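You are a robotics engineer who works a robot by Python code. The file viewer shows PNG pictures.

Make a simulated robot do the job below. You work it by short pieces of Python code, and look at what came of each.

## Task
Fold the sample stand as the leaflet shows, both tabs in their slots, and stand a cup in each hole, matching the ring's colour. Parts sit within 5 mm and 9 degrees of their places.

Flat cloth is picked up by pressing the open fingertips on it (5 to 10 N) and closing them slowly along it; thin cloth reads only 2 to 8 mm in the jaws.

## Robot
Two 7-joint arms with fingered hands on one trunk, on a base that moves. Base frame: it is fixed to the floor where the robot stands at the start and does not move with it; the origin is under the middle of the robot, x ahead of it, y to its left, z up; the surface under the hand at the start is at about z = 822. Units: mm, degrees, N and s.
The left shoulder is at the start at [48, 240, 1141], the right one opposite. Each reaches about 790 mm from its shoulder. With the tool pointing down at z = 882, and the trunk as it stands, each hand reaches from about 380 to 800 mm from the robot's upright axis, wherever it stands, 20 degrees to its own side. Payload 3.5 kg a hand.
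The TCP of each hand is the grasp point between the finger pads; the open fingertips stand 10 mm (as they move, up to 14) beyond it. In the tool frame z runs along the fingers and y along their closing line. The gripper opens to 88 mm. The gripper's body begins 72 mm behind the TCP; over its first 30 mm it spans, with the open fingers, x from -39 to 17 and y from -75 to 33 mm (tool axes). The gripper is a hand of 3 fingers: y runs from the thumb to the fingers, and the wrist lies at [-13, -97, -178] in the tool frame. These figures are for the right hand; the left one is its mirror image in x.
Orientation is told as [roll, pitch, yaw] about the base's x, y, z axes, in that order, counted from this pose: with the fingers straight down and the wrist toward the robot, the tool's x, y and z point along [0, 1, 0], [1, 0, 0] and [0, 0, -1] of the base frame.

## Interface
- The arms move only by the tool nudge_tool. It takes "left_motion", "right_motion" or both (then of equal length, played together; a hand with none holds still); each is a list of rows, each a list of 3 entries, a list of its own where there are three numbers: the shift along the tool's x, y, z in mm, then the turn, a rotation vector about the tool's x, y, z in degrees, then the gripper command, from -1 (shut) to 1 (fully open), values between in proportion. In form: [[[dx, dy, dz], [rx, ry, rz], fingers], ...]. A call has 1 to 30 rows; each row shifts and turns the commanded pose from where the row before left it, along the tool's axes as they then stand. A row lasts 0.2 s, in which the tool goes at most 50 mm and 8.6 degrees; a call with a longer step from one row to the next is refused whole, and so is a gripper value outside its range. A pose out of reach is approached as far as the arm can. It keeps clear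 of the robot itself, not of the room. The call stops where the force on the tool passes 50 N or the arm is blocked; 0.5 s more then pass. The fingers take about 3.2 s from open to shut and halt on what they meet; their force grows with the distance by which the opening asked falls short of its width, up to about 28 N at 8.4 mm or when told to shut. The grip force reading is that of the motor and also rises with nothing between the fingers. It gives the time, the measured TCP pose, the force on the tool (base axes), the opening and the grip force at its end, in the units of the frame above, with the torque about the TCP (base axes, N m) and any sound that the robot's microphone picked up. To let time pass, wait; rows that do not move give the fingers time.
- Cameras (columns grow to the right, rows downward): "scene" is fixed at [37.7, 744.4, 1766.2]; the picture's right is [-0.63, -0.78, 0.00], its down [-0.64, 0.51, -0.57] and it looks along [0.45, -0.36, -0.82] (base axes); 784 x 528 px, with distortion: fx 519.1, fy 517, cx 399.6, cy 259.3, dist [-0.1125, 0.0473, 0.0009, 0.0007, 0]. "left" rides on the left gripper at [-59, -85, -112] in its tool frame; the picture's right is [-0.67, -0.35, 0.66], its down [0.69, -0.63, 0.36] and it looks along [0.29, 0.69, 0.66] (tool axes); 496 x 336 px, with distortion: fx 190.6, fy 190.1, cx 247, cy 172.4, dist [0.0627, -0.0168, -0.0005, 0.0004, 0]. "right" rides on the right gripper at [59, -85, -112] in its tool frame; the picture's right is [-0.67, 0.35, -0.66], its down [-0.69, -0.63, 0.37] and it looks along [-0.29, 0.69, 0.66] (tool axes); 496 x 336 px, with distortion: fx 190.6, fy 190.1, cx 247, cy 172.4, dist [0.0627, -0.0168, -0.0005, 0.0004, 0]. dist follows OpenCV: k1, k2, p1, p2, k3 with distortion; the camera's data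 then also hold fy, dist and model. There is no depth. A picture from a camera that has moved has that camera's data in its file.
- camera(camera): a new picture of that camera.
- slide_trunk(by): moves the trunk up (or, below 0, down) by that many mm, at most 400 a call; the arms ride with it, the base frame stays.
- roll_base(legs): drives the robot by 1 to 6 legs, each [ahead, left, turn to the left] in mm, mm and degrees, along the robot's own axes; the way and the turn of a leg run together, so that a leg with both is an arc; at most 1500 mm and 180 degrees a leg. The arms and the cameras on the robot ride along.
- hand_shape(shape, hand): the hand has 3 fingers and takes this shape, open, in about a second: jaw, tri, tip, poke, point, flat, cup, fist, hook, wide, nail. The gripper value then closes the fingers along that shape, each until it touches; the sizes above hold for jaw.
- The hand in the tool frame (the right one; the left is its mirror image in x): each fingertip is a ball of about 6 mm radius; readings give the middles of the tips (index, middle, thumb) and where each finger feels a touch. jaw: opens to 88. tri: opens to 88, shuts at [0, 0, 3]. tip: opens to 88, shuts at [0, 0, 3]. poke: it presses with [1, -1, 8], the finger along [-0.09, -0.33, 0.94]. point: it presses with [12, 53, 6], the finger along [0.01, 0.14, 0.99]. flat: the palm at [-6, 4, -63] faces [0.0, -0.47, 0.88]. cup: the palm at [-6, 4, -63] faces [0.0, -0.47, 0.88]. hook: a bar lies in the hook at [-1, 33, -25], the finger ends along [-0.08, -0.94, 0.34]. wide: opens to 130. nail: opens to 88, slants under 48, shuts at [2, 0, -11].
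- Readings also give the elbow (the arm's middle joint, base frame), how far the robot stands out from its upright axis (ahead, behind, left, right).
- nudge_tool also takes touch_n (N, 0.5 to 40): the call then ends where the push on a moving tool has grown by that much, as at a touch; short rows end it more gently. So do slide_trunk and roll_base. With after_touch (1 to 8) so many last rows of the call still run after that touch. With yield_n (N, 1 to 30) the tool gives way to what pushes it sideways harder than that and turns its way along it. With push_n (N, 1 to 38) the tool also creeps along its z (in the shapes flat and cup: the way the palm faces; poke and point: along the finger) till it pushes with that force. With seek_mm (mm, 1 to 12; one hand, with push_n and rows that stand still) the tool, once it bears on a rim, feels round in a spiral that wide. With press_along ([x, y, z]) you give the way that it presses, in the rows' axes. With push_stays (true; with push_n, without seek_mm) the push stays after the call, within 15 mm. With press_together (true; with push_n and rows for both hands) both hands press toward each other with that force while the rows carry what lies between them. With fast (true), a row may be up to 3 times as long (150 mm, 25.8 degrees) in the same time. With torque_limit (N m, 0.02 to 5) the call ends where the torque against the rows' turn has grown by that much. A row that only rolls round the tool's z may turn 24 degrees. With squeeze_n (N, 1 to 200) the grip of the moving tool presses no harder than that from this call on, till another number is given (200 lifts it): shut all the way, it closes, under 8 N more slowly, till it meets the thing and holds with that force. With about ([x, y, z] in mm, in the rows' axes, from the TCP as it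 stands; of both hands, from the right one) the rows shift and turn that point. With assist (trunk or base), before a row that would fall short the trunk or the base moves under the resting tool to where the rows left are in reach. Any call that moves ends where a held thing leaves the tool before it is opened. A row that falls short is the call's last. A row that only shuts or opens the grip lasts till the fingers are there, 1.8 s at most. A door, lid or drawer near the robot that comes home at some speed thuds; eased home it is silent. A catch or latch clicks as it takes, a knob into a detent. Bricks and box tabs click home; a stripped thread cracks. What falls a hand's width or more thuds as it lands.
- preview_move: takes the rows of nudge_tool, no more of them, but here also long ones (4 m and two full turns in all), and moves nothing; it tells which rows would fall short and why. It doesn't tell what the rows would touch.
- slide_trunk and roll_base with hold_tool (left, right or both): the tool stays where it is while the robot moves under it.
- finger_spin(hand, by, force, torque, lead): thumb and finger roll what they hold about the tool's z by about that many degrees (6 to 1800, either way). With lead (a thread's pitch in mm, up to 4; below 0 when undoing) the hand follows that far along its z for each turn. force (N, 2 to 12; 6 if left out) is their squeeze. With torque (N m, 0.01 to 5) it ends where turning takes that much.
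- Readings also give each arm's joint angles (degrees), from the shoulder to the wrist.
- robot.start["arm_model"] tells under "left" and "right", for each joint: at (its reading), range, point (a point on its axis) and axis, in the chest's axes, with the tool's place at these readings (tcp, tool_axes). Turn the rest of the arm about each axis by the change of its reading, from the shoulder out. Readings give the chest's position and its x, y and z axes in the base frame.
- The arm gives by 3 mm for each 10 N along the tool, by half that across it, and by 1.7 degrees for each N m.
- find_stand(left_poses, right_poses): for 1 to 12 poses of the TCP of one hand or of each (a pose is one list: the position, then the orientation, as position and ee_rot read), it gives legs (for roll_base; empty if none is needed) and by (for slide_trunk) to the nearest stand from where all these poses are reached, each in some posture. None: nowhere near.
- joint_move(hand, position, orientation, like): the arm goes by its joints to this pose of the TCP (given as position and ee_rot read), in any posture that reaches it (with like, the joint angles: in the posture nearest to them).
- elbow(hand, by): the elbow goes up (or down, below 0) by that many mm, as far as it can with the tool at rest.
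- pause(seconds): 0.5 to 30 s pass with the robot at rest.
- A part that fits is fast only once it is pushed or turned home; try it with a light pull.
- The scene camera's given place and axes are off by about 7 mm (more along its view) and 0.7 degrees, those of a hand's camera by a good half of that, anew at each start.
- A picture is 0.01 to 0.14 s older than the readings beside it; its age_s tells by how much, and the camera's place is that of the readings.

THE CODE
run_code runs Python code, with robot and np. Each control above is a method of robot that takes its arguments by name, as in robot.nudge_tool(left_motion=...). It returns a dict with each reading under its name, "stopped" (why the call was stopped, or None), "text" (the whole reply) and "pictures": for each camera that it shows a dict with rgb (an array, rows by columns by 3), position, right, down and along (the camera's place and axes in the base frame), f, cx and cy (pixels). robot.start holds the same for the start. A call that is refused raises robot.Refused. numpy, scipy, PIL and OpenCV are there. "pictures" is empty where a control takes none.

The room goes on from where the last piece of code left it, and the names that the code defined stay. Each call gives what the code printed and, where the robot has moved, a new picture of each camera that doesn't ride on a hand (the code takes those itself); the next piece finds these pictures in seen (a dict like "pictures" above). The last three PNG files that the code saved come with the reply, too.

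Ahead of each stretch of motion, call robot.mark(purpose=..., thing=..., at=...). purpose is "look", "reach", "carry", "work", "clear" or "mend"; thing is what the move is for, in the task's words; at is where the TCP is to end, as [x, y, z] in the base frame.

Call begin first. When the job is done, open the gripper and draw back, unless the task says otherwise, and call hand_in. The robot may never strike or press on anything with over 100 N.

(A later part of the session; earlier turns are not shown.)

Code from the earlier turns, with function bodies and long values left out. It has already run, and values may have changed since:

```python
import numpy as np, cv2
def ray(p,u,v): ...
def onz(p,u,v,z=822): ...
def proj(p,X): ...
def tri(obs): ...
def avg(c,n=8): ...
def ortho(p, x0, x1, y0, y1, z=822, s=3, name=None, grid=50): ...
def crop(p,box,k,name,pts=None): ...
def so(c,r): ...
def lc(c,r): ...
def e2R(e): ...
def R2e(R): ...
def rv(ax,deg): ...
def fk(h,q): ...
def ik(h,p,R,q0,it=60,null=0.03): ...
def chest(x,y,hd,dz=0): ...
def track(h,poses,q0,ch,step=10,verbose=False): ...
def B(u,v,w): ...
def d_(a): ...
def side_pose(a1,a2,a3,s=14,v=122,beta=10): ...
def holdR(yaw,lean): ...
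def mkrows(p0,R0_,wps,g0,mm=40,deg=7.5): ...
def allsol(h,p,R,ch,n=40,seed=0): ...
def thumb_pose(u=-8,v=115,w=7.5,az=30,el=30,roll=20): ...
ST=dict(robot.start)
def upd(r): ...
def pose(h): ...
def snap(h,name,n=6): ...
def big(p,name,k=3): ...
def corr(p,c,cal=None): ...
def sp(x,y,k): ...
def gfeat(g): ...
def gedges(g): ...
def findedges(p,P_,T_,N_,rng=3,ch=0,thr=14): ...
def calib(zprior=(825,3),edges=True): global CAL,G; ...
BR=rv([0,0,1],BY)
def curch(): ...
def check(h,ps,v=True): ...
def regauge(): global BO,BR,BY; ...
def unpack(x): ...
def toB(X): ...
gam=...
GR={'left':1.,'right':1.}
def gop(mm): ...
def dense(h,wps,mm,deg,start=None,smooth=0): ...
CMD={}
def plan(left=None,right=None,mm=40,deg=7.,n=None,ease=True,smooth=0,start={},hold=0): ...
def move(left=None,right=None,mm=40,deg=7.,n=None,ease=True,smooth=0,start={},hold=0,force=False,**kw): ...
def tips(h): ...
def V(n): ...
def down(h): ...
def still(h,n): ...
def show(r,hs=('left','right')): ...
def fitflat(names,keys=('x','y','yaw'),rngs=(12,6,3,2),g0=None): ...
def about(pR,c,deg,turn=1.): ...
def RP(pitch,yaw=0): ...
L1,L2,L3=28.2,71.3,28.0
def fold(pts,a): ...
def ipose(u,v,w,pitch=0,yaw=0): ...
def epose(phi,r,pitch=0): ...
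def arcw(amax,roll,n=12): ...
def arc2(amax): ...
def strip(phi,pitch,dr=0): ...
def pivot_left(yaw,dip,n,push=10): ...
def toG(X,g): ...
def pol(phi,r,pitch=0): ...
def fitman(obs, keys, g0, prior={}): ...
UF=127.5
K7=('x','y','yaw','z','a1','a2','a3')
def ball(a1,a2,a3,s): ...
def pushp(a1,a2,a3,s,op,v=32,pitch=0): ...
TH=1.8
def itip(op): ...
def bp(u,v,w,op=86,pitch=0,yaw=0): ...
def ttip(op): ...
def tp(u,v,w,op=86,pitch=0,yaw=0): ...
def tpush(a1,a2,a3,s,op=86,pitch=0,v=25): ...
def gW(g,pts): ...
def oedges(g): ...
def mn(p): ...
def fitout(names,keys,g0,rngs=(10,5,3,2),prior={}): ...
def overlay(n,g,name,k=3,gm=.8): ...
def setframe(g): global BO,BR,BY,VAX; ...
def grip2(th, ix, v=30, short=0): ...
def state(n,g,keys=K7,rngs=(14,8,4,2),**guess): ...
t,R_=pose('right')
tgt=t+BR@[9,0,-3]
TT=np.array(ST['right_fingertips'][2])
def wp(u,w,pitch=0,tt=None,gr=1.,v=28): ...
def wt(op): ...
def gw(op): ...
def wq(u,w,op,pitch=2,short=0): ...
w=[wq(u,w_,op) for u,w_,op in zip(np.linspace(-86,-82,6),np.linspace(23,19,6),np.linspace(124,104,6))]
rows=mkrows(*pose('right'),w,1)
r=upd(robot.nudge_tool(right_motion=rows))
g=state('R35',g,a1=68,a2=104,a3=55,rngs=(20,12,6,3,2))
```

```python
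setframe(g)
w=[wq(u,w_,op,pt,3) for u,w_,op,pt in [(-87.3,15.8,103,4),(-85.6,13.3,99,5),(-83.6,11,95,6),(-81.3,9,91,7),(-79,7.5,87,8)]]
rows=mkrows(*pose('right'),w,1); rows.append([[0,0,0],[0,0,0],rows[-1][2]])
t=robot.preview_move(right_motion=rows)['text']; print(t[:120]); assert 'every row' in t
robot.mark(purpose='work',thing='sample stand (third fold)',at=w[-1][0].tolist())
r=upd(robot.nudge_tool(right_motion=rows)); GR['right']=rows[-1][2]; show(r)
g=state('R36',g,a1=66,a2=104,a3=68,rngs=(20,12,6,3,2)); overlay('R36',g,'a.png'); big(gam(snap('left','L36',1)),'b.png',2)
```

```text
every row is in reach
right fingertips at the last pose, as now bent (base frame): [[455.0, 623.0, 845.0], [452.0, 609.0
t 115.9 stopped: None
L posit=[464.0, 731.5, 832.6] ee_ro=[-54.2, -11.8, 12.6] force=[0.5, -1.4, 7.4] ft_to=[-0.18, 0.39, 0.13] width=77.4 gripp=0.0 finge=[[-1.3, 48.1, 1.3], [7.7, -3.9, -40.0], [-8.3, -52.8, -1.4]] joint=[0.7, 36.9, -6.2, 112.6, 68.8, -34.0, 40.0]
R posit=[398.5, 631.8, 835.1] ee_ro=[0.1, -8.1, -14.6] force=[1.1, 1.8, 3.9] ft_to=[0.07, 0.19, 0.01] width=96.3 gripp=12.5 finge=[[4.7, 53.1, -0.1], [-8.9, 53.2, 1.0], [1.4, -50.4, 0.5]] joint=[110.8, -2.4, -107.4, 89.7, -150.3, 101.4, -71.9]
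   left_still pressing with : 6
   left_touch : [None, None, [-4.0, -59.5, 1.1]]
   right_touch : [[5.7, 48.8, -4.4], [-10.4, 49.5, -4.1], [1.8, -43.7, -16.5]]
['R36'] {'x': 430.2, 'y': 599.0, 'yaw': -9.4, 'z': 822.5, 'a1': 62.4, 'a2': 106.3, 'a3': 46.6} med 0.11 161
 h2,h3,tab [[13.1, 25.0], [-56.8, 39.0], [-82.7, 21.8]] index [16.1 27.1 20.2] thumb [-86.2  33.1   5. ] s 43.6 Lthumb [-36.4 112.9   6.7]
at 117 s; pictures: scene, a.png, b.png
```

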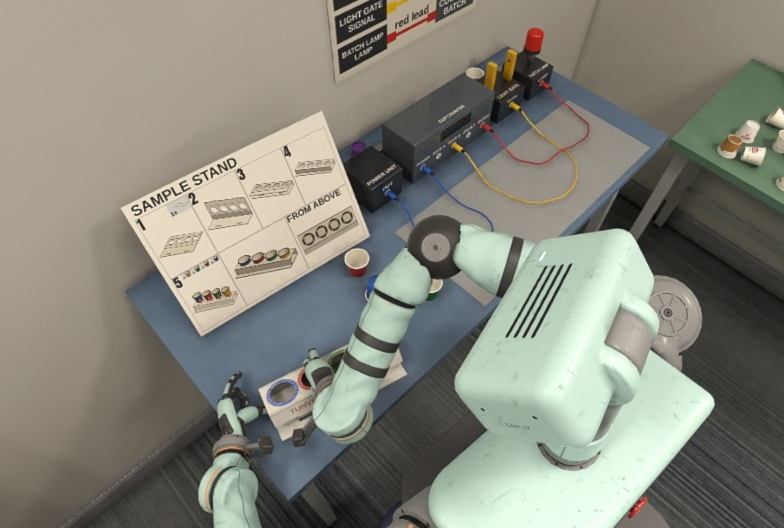

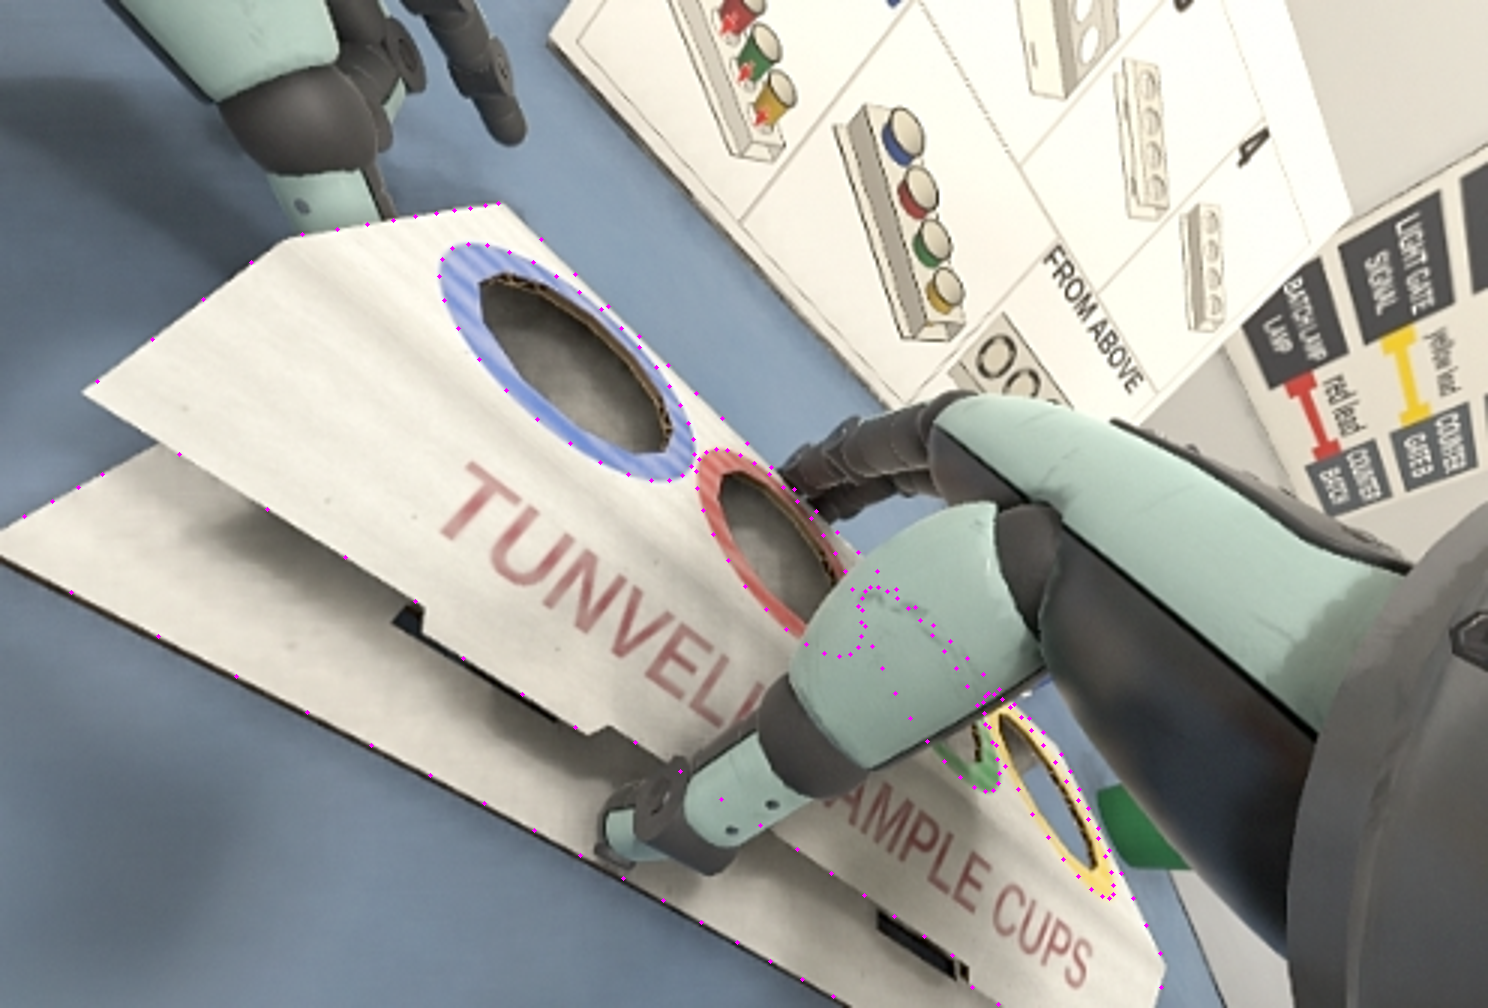

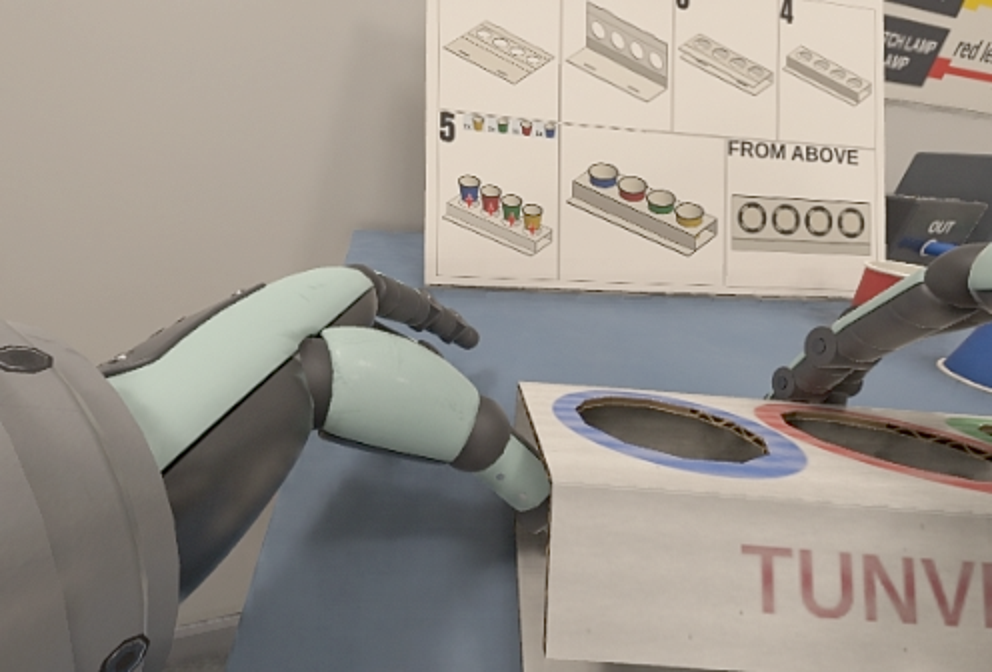

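```python
setframe(g)
robot.mark(purpose='work',thing='sample stand (third fold)',at=pose('right')[0].tolist())
rows=[[[0,0,-0.3],[0,0,0],gw(op)] for op in (80,76,72)]+[[[0,0,0],[0,0,0],gw(72)]]*2
r=upd(robot.nudge_tool(right_motion=rows)); GR['right']=rows[-1][2]; show(r)
g=state('R37',g,a1=75,a2=88,a3=75,rngs=(24,14,6,3,2)); overlay('R37',g,'a.png'); big(gam(snap('left','L37',1)),'b.png',2)
```

```text
t 120.0 stopped: None
L posit=[463.8, 732.4, 833.9] ee_ro=[-53.8, -11.8, 12.5] force=[-1.2, -1.0, 6.9] ft_to=[-0.08, 0.41, -0.02] width=78.5 gripp=0.0 finge=[[-1.3, 48.1, 1.3], [7.7, -3.9, -40.0], [-4.2, -55.5, -3.5]] joint=[0.7, 37.2, -6.0, 113.1, 68.7, -34.5, 40.5]
R posit=[399.6, 633.1, 838.3] ee_ro=[0.2, -8.7, -14.8] force=[2.7, -1.3, 5.5] ft_to=[0.01, -0.05, 0.0] width=89.5 gripp=4.9 finge=[[4.9, 50.4, 1.8], [-9.0, 49.2, 3.3], [0.2, -46.9, 1.8]] joint=[107.6, -1.7, -104.9, 89.5, -155.8, 106.0, -75.8]
   left_mean force : [-0.6, -0.13, 6.68]
   left_still pressing with : 6
   left_touch : [None, None, [0.1, -60.7, -1.0]]
   right_mean force : [2.81, -1.04, 4.85]
   right_touch : [[4.4, 42.7, -3.2], [-8.9, 44.5, 0.8], [8.1, -21.3, -57.8]]
['R37'] {'x': 419.5, 'y': 602.4, 'yaw': -13.7, 'z': 818.7, 'a1': 63.6, 'a2': 84.3, 'a3': 1155.0} med 0.17 74
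 h2,h3,tab [[12.5, 25.3], [-47.9, 63.2], [-71.2, 42.7]] index [23.5 29.1 25.5] thumb [-72.7  26.2  10.7] s 53.9 Lthumb [-37.7 112.7   9.2]
at 122 s; pictures: scene, a.png, b.png
```

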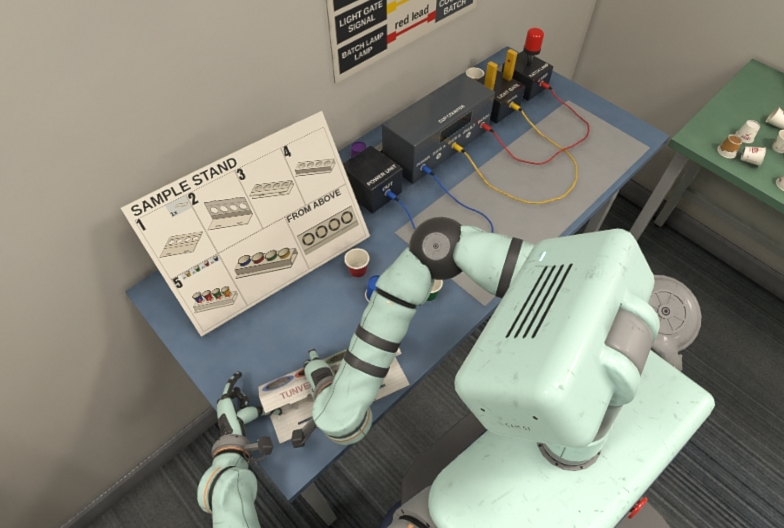

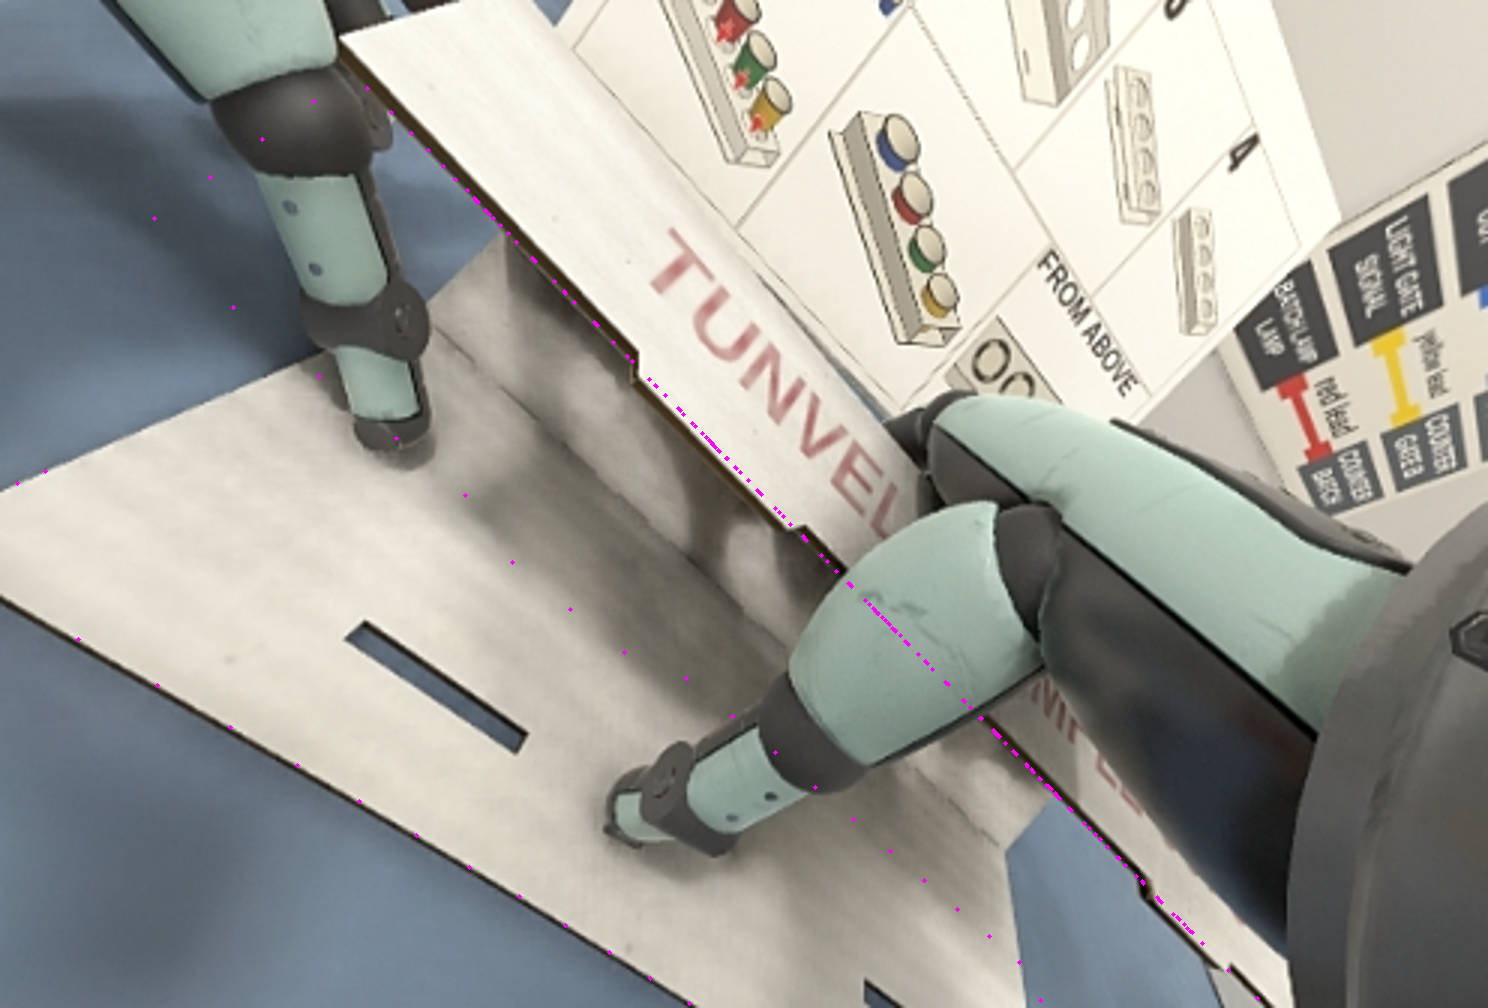

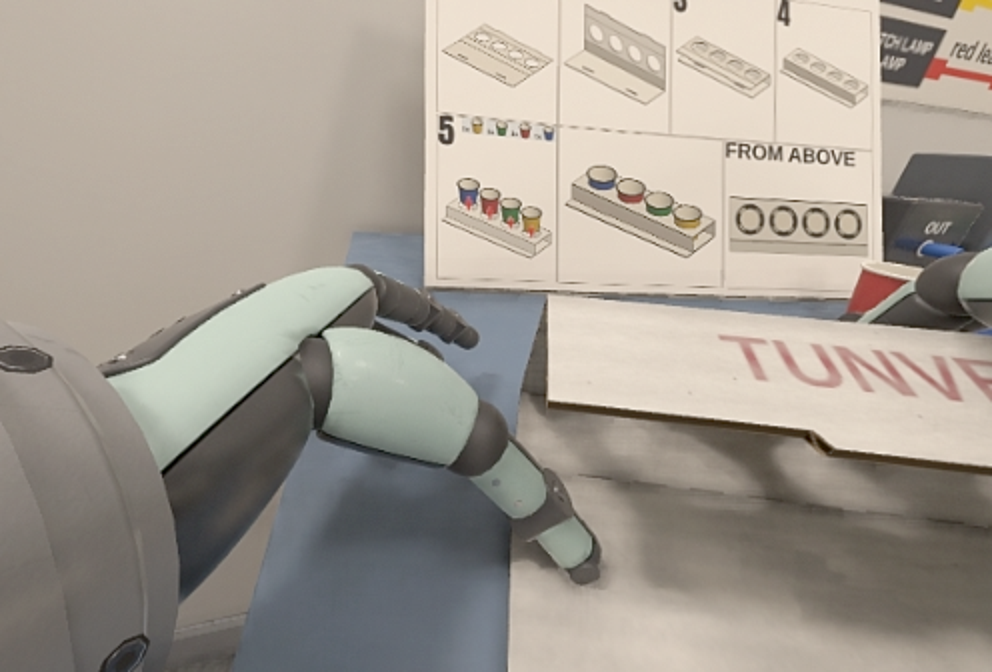

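```python
n='R37'; o2=[(n,sp(437,686,3),(-70.7,70)),(n,sp(640,977,3),(-91,None)),(n,sp(10,600,3),(-91,None)),(n,sp(338,38,3),(UF,130,-TH)),(n,sp(638,350,3),(UF,86.5,-TH)),(n,sp(808,526,3),(UF,53.5,-TH)),(n,sp(1003,850,3),(0,-130)),(n,sp(440,332,3),(0,None)),(n,sp(1231,964,3),(UF,-86.5,-TH))]
n='L37'; o=[(n,sp(548,401,2),(UF,130,-TH)),(n,sp(548,296,2),(L1+L2+.01,130,-TH)),(n,sp(520,392,2),(L1,130)),(n,sp(900,514,2),(0,None))]
g=fitman(o+o2,K7,dict(g,a1=60,a2=70,a3=50,z=822))
print(toG(tips('left'),g),toG(tips('right'),g)); print(toG(gW(g,[[L1,0,0],[L1+L2,0,0],[UF,0,0]]),g))
for px in [(345,638),(365,621),(528,735),(520,754)]: print(toG(onz(V('R37'),*sp(*px,3),g['z']),g))
crop(V('R37'),(100,190,200,270),12,'a.png')
```

```text
{'x': 418.5, 'y': 601.8, 'yaw': -13.7, 'z': 821.0, 'a1': 50.5, 'a2': 78.3, 'a3': 72.6} rms 0.4
[[ 56.04 156.73  23.05]
 [ -9.83 167.36  29.18]
 [-36.84 113.4    6.93]] [[ 24.4   29.85  23.2 ]
 [ 23.19  15.98  21.48]
 [-71.85  26.97   8.46]]
[[ 17.95  -0.    21.75]
 [-26.66   0.    77.37]
 [-52.74   0.    67.18]]
[-72.67  87.27   0.  ]
[-68.56  87.06   0.  ]
[-68.67  51.37   0.  ]
[-72.32  50.78   0.  ]
at 122 s; pictures: a.png
```

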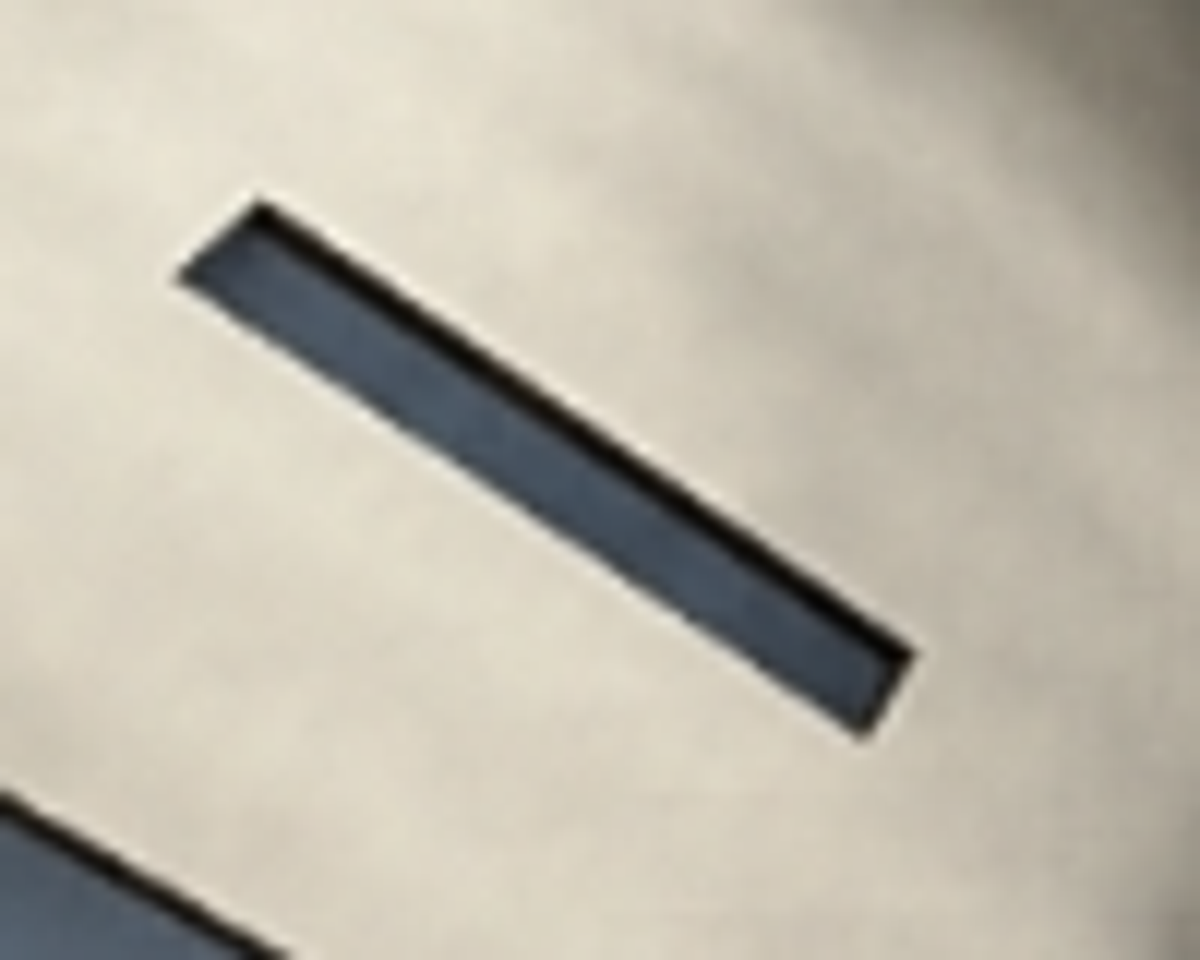

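```python
setframe(g)
def lt(u,v,w,az=15,el=32,roll=14): return thumb_pose(u,v,w,az,el,roll)
t,R_=pose('left'); print(toB(t+R_@[0,-50.5,1]))
wl=[(t+BR@[-1,3,10],R_),lt(-38,143,26,30,34),lt(-28,147,66,20,33),lt(-7,141,82),lt(-8,120,80)]
robot.mark(purpose='reach',thing='sample stand (top panel)',at=wl[-1][0].tolist())
check('left',wl)
r=move(left=wl,mm=18,smooth=.3); show(r); print(r['left_elbow'],toB(tips('left')))
R=snap('right','R38',1); big(R,'a.png',3); big(gam(snap('left','L38',1)),'b.png',2)
```

```text
[-30.83 115.08   2.03]
[1, 38, -5, 113, 70, -35, 41] 0 elb [42, 932, 900] wr [319, 858, 917]
[2, 48, -7, 110, 89, -31, 29] 0 elb [54, 971, 935] wr [330, 893, 927]
[10, 52, -7, 106, 110, -41, 20] 0 elb [89, 983, 953] wr [367, 909, 965]
[17, 51, -8, 102, 115, -48, 19] 0 elb [122, 974, 952] wr [400, 904, 978]
[16, 50, -10, 105, 110, -45, 22] 0 elb [121, 970, 947] wr [394, 883, 976]
every row is in reach
t 124.3 stopped: None
L posit=[488.3, 713.8, 912.4] ee_ro=[-57.2, -12.5, -6.1] force=[0.0, 0.9, -0.7] ft_to=[-0.03, -0.01, -0.02] width=74.1 gripp=0.0 finge=[[-1.3, 48.1, 1.3], [7.7, -3.9, -40.0], [0.0, -50.8, 1.1]] joint=[16.1, 51.0, -10.4, 106.0, 109.3, -43.2, 22.2]
R posit=[399.4, 633.4, 838.0] ee_ro=[0.1, -8.3, -14.7] force=[1.8, -0.5, 5.3] ft_to=[0.02, 0.04, 0.03] width=78.4 gripp=4.8 finge=[[5.4, 48.7, 2.4], [-8.2, 48.6, 3.8], [-0.9, -45.9, 1.6]] joint=[107.6, -1.6, -104.8, 89.7, -155.7, 106.0, -75.9]
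   right_touch : [[4.7, 42.9, -1.9], [-9.1, 42.2, 1.3], [1.7, -52.5, 6.3]]
[118.5, 977.4, 948.2] [[ 87.96 129.76 102.22]
 [ 29.22 161.84 105.43]
 [ -7.64 117.85  79.86]]
at 125 s; pictures: scene, a.png, b.png
```

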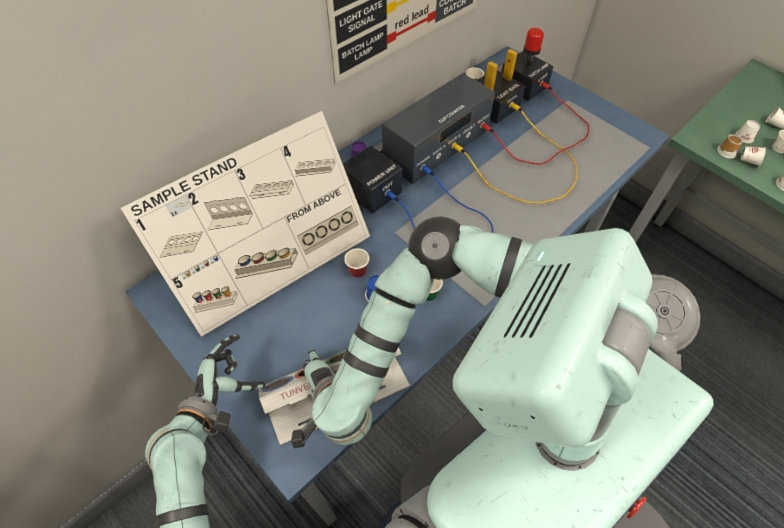

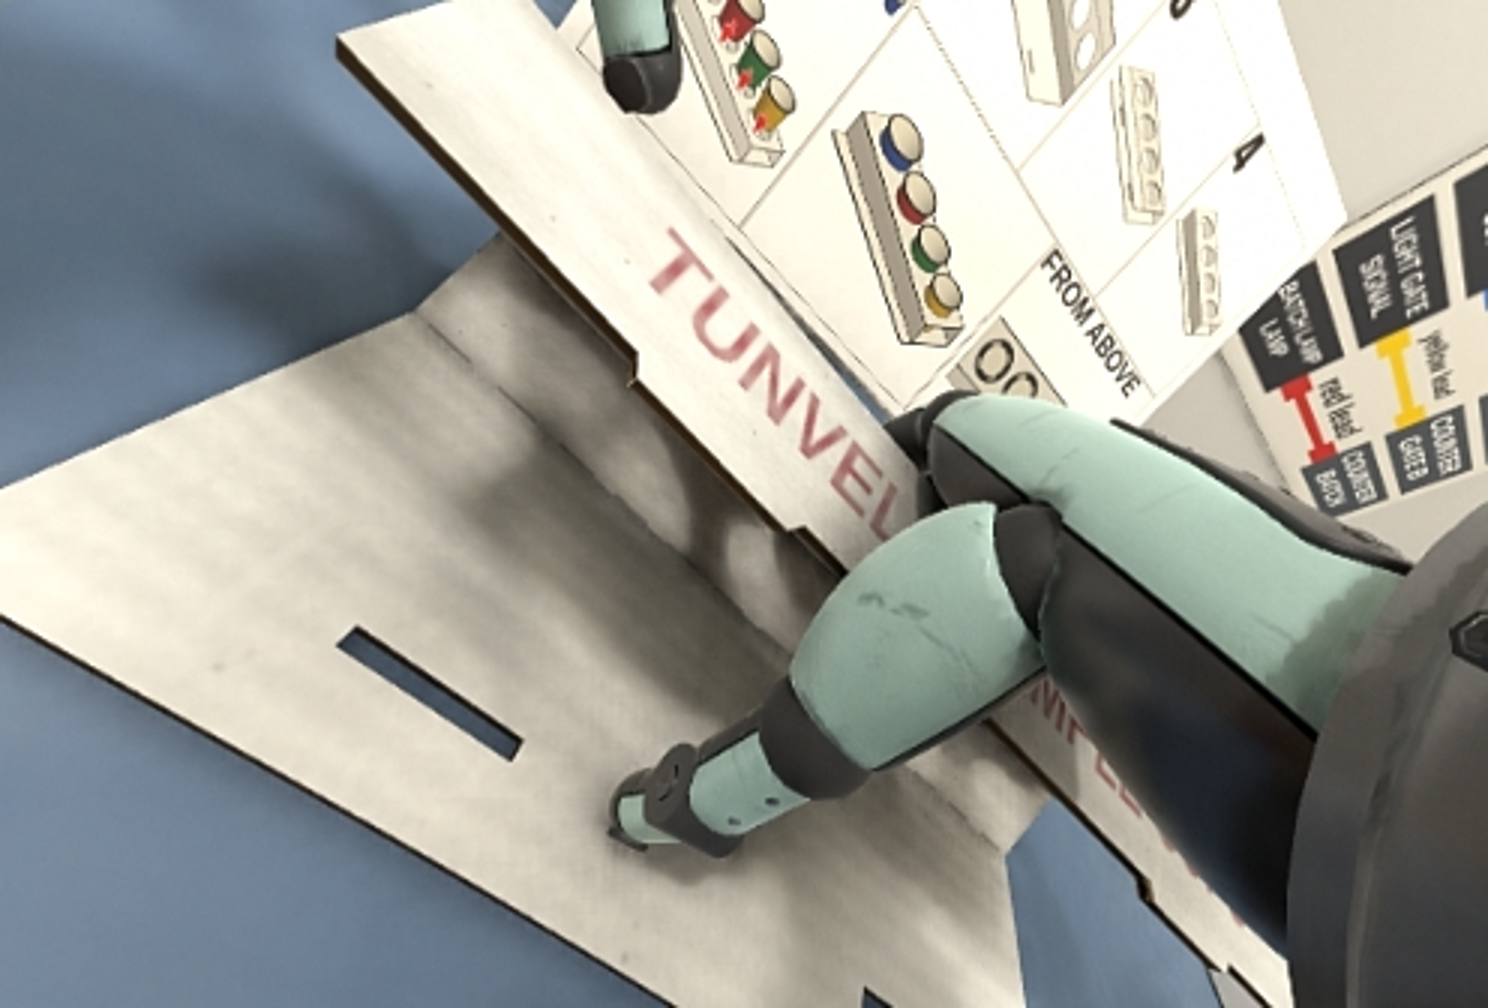

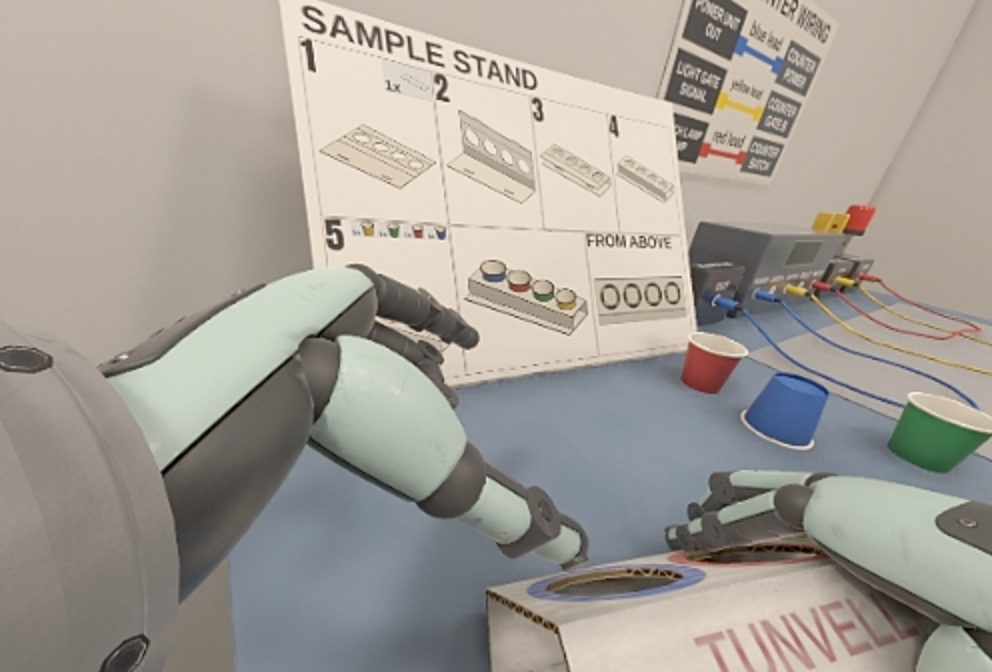

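```python
import inspect
print(g)
print(GR)
pl=avg('left',3); pr=avg('right',3); ps=avg('scene',3)
big(pl,'l.png',2); big(pr,'r.png',2); big(ps,'s.png',2)
for h in ['left','right']:
    print(h, [np.round(toB(t),1) for t in tips(h)])
```

```text
{'x': np.float64(418.4967628984117), 'y': np.float64(601.8345188611405), 'z': np.float64(820.9651773210659), 'yaw': np.float64(-13.716138662107527), 'W': np.float64(130.02757250119487), 'uf': np.float64(127.48264328708372), 'uh': np.float64(64.19277322941966), 'p': np.float64(62.013203078488125), 'rh': np.float64(23.360832251403085), 'us': np.float64(-70.6952941337632), 'vs': np.float64(70.02163752528999), 'un': -91.0, 'a1': np.float64(50.47301601289006), 'a2': np.float64(78.25520627593565), 'a3': np.float64(72.61831126969699), 'pit': 0, 'rol': 0, 'rr': np.float64(30.291087500098158)}
{'left': 1.0, 'right': 0.10769230769230775}
left [array([ 88. , 129.8, 102.2]), array([ 29.2, 161.8, 105.4]), array([ -7.6, 117.9,  79.9])]
right [array([22.6, 30.7, 21.7]), array([22.5, 17.1, 20.3]), array([-71.2,  26. ,   8.8])]
at 128 s; pictures: l.png, r.png, s.png
```

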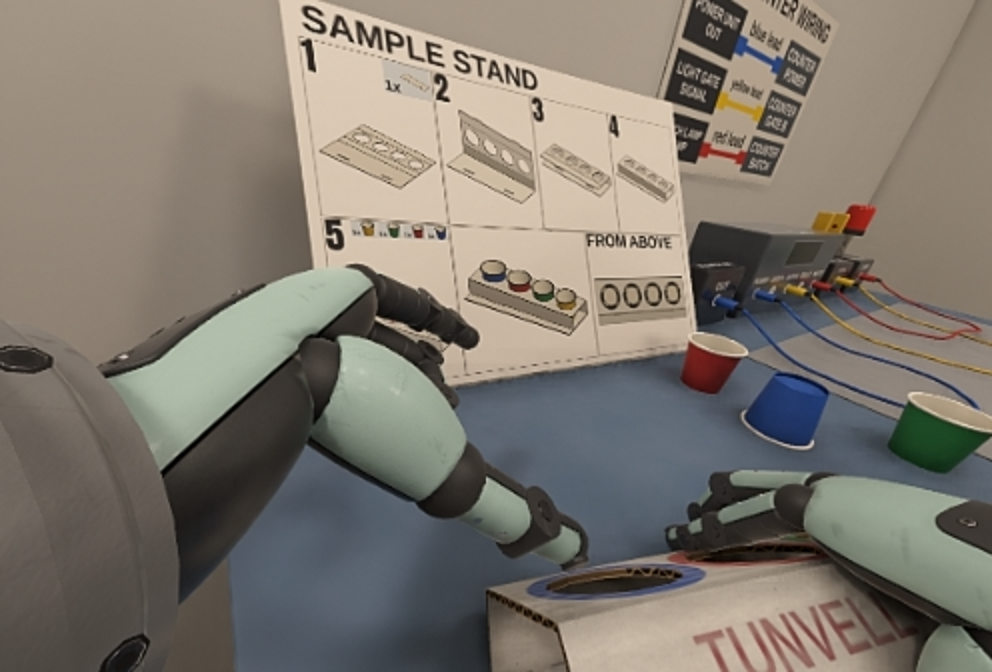

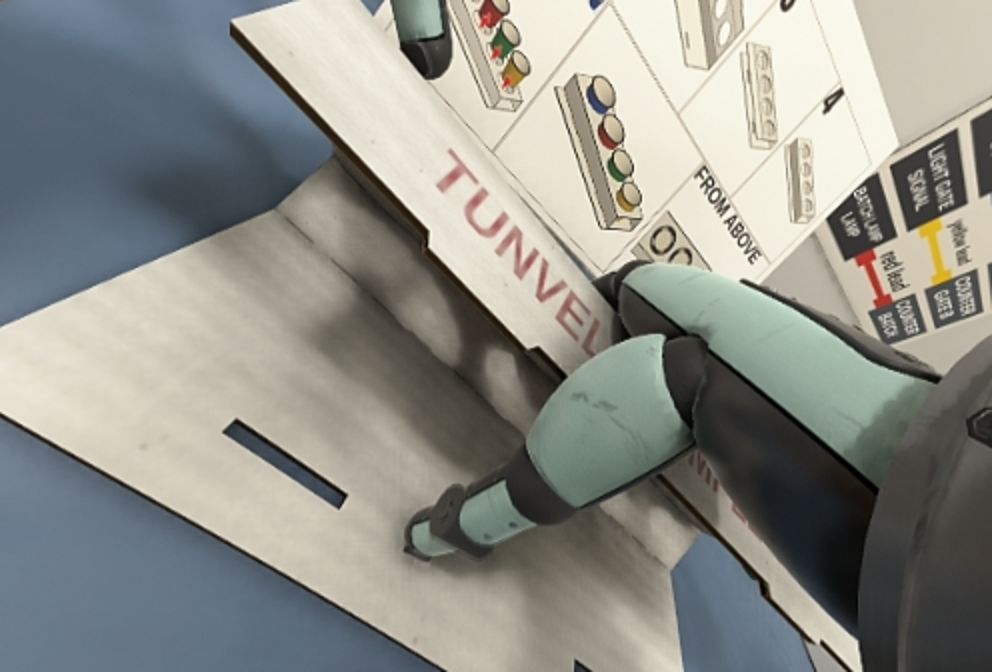

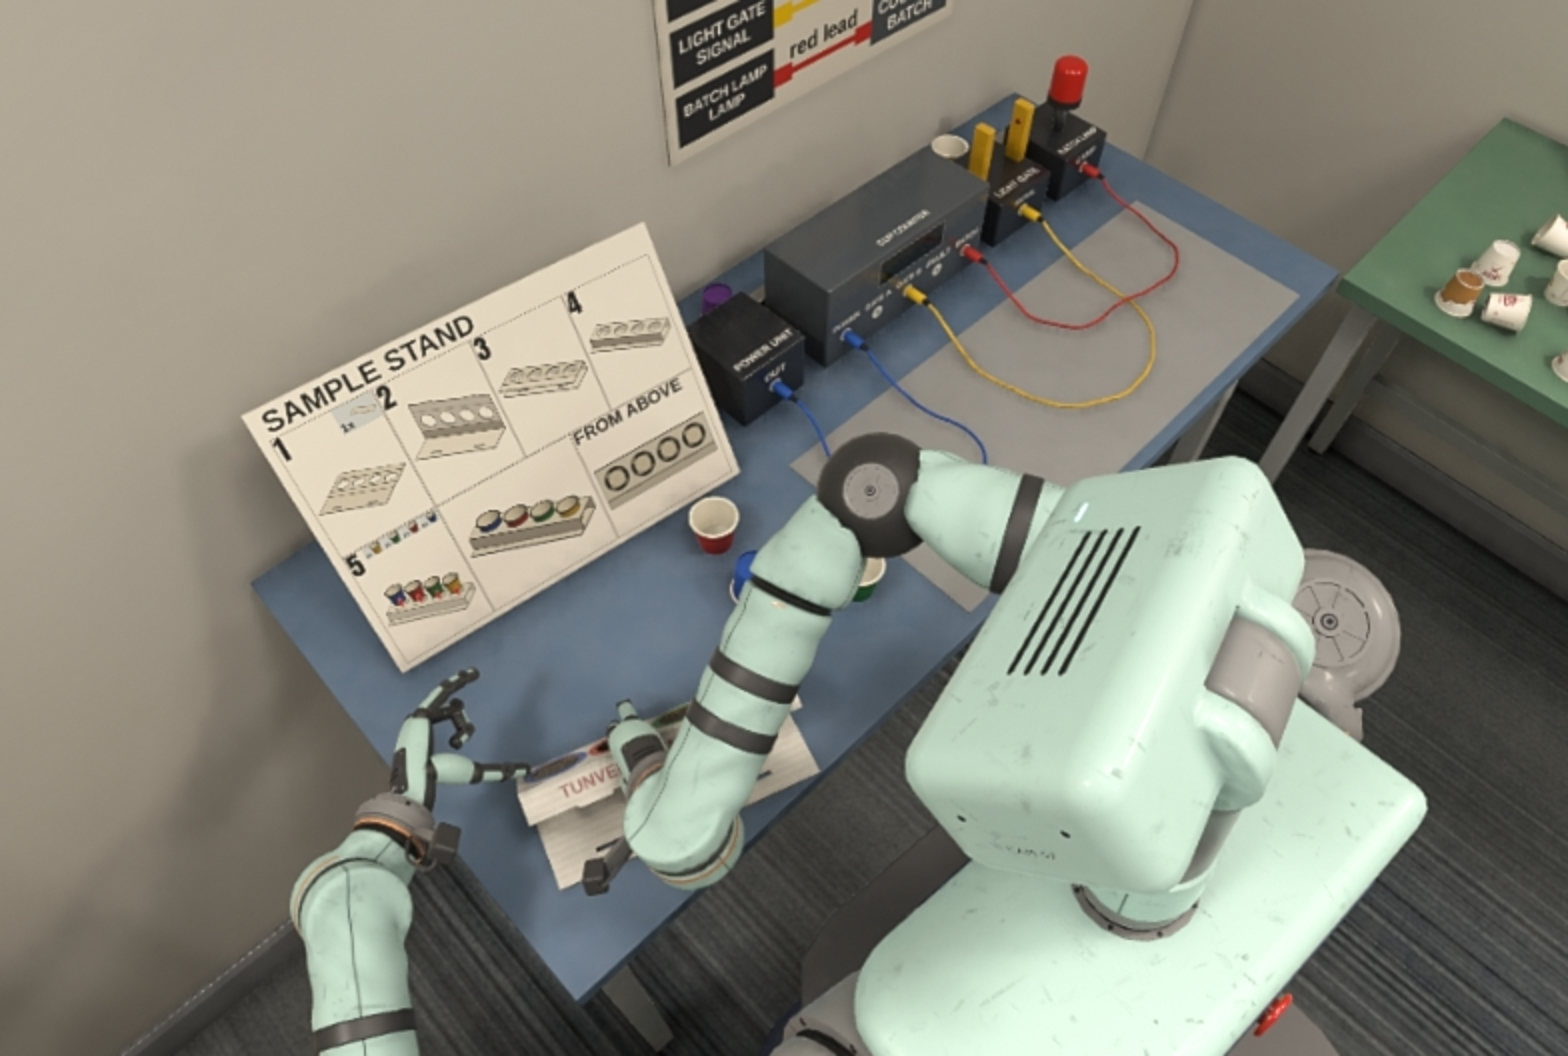

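```python
def lb(phi,h2=(18,22),s=60,o=7.6):
    a=np.radians(phi); return h2[0]+s*np.cos(a)+o*np.sin(a), h2[1]+s*np.sin(a)-o*np.cos(a)
pts=[lb(129),lb(137,(17.5,22.3)),lb(145,(17,22.6)),lb(153,(16,23))]
print(np.round(pts,1))
W=[lt(u,119,w) for u,w in pts]
robot.mark(purpose='work',thing='sample stand top panel',at=W[-1][0].round().tolist())
r=move(left=W,mm=8,start=CMD)
show(r,['left','right'])
g=state('R50',g,a1=55,a2=98,a3=73)
overlay('R50',g,'r.png',2)
big(avg('left',1),'l.png',2)
```

```text
[[-13.9  73.4]
 [-21.2  68.8]
 [-27.8  63.2]
 [-34.   57. ]]
t 130.2 stopped: None
L posit=[463.2, 719.1, 890.3] ee_ro=[-57.4, -12.3, -5.9] force=[4.6, -2.3, 4.5] ft_to=[-0.08, 0.2, 0.11] width=72.1 gripp=0.1 finge=[[-1.3, 48.1, 1.3], [7.7, -3.9, -40.0], [-1.6, -47.5, 0.6]] joint=[10.0, 49.8, -8.7, 108.2, 110.2, -42.5, 17.9]
R posit=[399.0, 634.4, 837.9] ee_ro=[0.2, -8.4, -14.6] force=[-2.2, 1.3, 6.5] ft_to=[0.0, 0.0, 0.13] width=79.8 gripp=11.0 finge=[[4.7, 43.2, 4.0], [-9.2, 44.3, 4.3], [-1.1, -42.6, 3.7]] joint=[107.6, -1.6, -104.8, 89.8, -155.7, 105.9, -75.8]
   left_touch : [None, None, [1.7, -52.5, 7.3]]
   right_touch : [[4.9, 38.2, -1.3], [-9.3, 38.7, 1.9], [0.7, -49.0, 8.4]]
['R50'] {'x': 409.8, 'y': 602.9, 'yaw': -11.0, 'z': 830.9, 'a1': 28.8, 'a2': 119.0, 'a3': 96.0} med 0.34 109
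 h2,h3,tab [[24.7, 13.6], [-35.6, 51.6], [-50.1, 24.2]] index [26.9 30.8  9.4] thumb [-58.2  30.4  -2.9] s 58.8 Lthumb [-16.1 118.7  50.3]
at 131 s; pictures: scene, r.png, l.png
```

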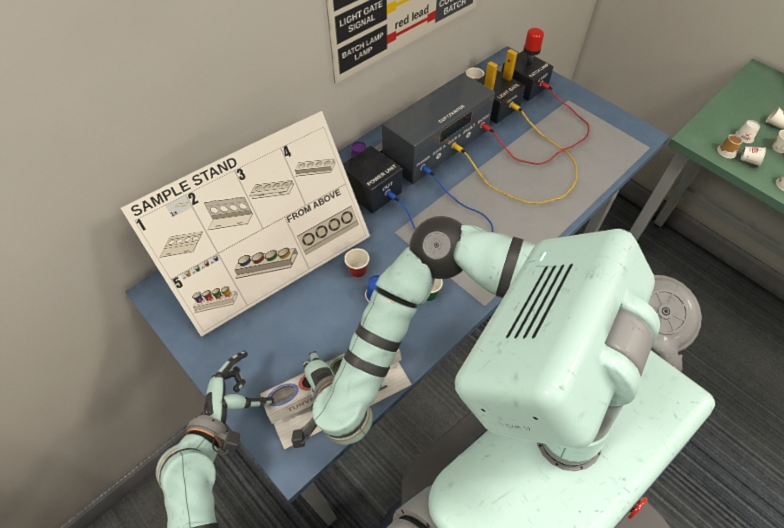

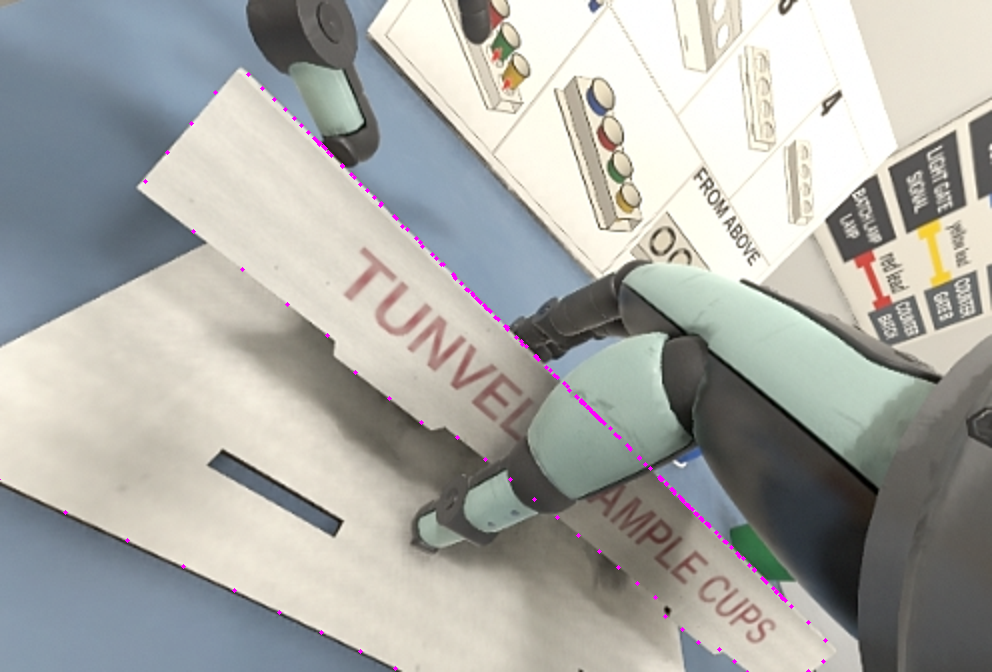

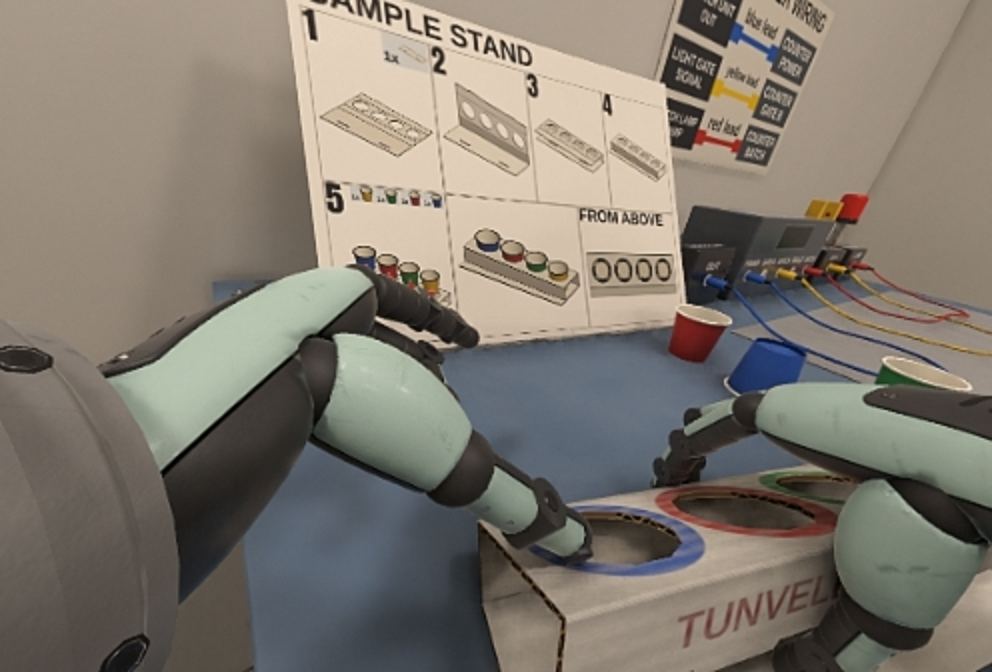

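```python
snap('left','L50',3); snap('right','R50',3)
g1=fitout(['R50'],['x','y','yaw','a1','a2','a3'],dict(g,z=821,x=412,a1=50,a2=100,a3=90),rngs=(14,8,4,2))
g2=fitout(['R50','L50'],['x','y','yaw','z','a1','a2','a3'],g1,rngs=(8,4,2))
overlay('R50',g2,'r.png',2); overlay('L50',g2,'l.png',2)
def rep(g):
    c=toG(gW(g,[[L1,0,0],[L1+L2,0,0],[UF+3,0,-TH/2]]),g); t=toG(tips('right'),g)
    print(' h2,h3,tab',c[:,[0,2]].round(1).tolist(),'index',t[0].round(1),'thumb',t[2].round(1),'Lthumb',toG(tips('left')[2],g).round(1))
rep(g1);rep(g2)
crop(V('L50'),(220,220,380,336),6,'c.png')
```

```text
['R50'] {'x': 407.7, 'y': 605.8, 'yaw': -9.8, 'a1': 45.6, 'a2': 99.6, 'a3': 104.4} med 0.25 118
['R50', 'L50'] {'x': 405.9, 'y': 604.2, 'yaw': -9.8, 'z': 831.3, 'a1': 12.2, 'a2': 133.6, 'a3': 94.0} med 0.48 177
 h2,h3,tab [[19.7, 20.2], [-38.9, 60.8], [-50.5, 32.0]] index [30.1 27.7 19.3] thumb [-55.   29.1   7. ] Lthumb [-11.  116.5  60.2]
 h2,h3,tab [[27.6, 6.0], [-31.4, 46.1], [-47.8, 19.7]] index [31.6 29.7  9. ] thumb [-53.5  31.   -3.3] Lthumb [ -9.5 118.5  49.9]
at 134 s; pictures: r.png, l.png, c.png
```

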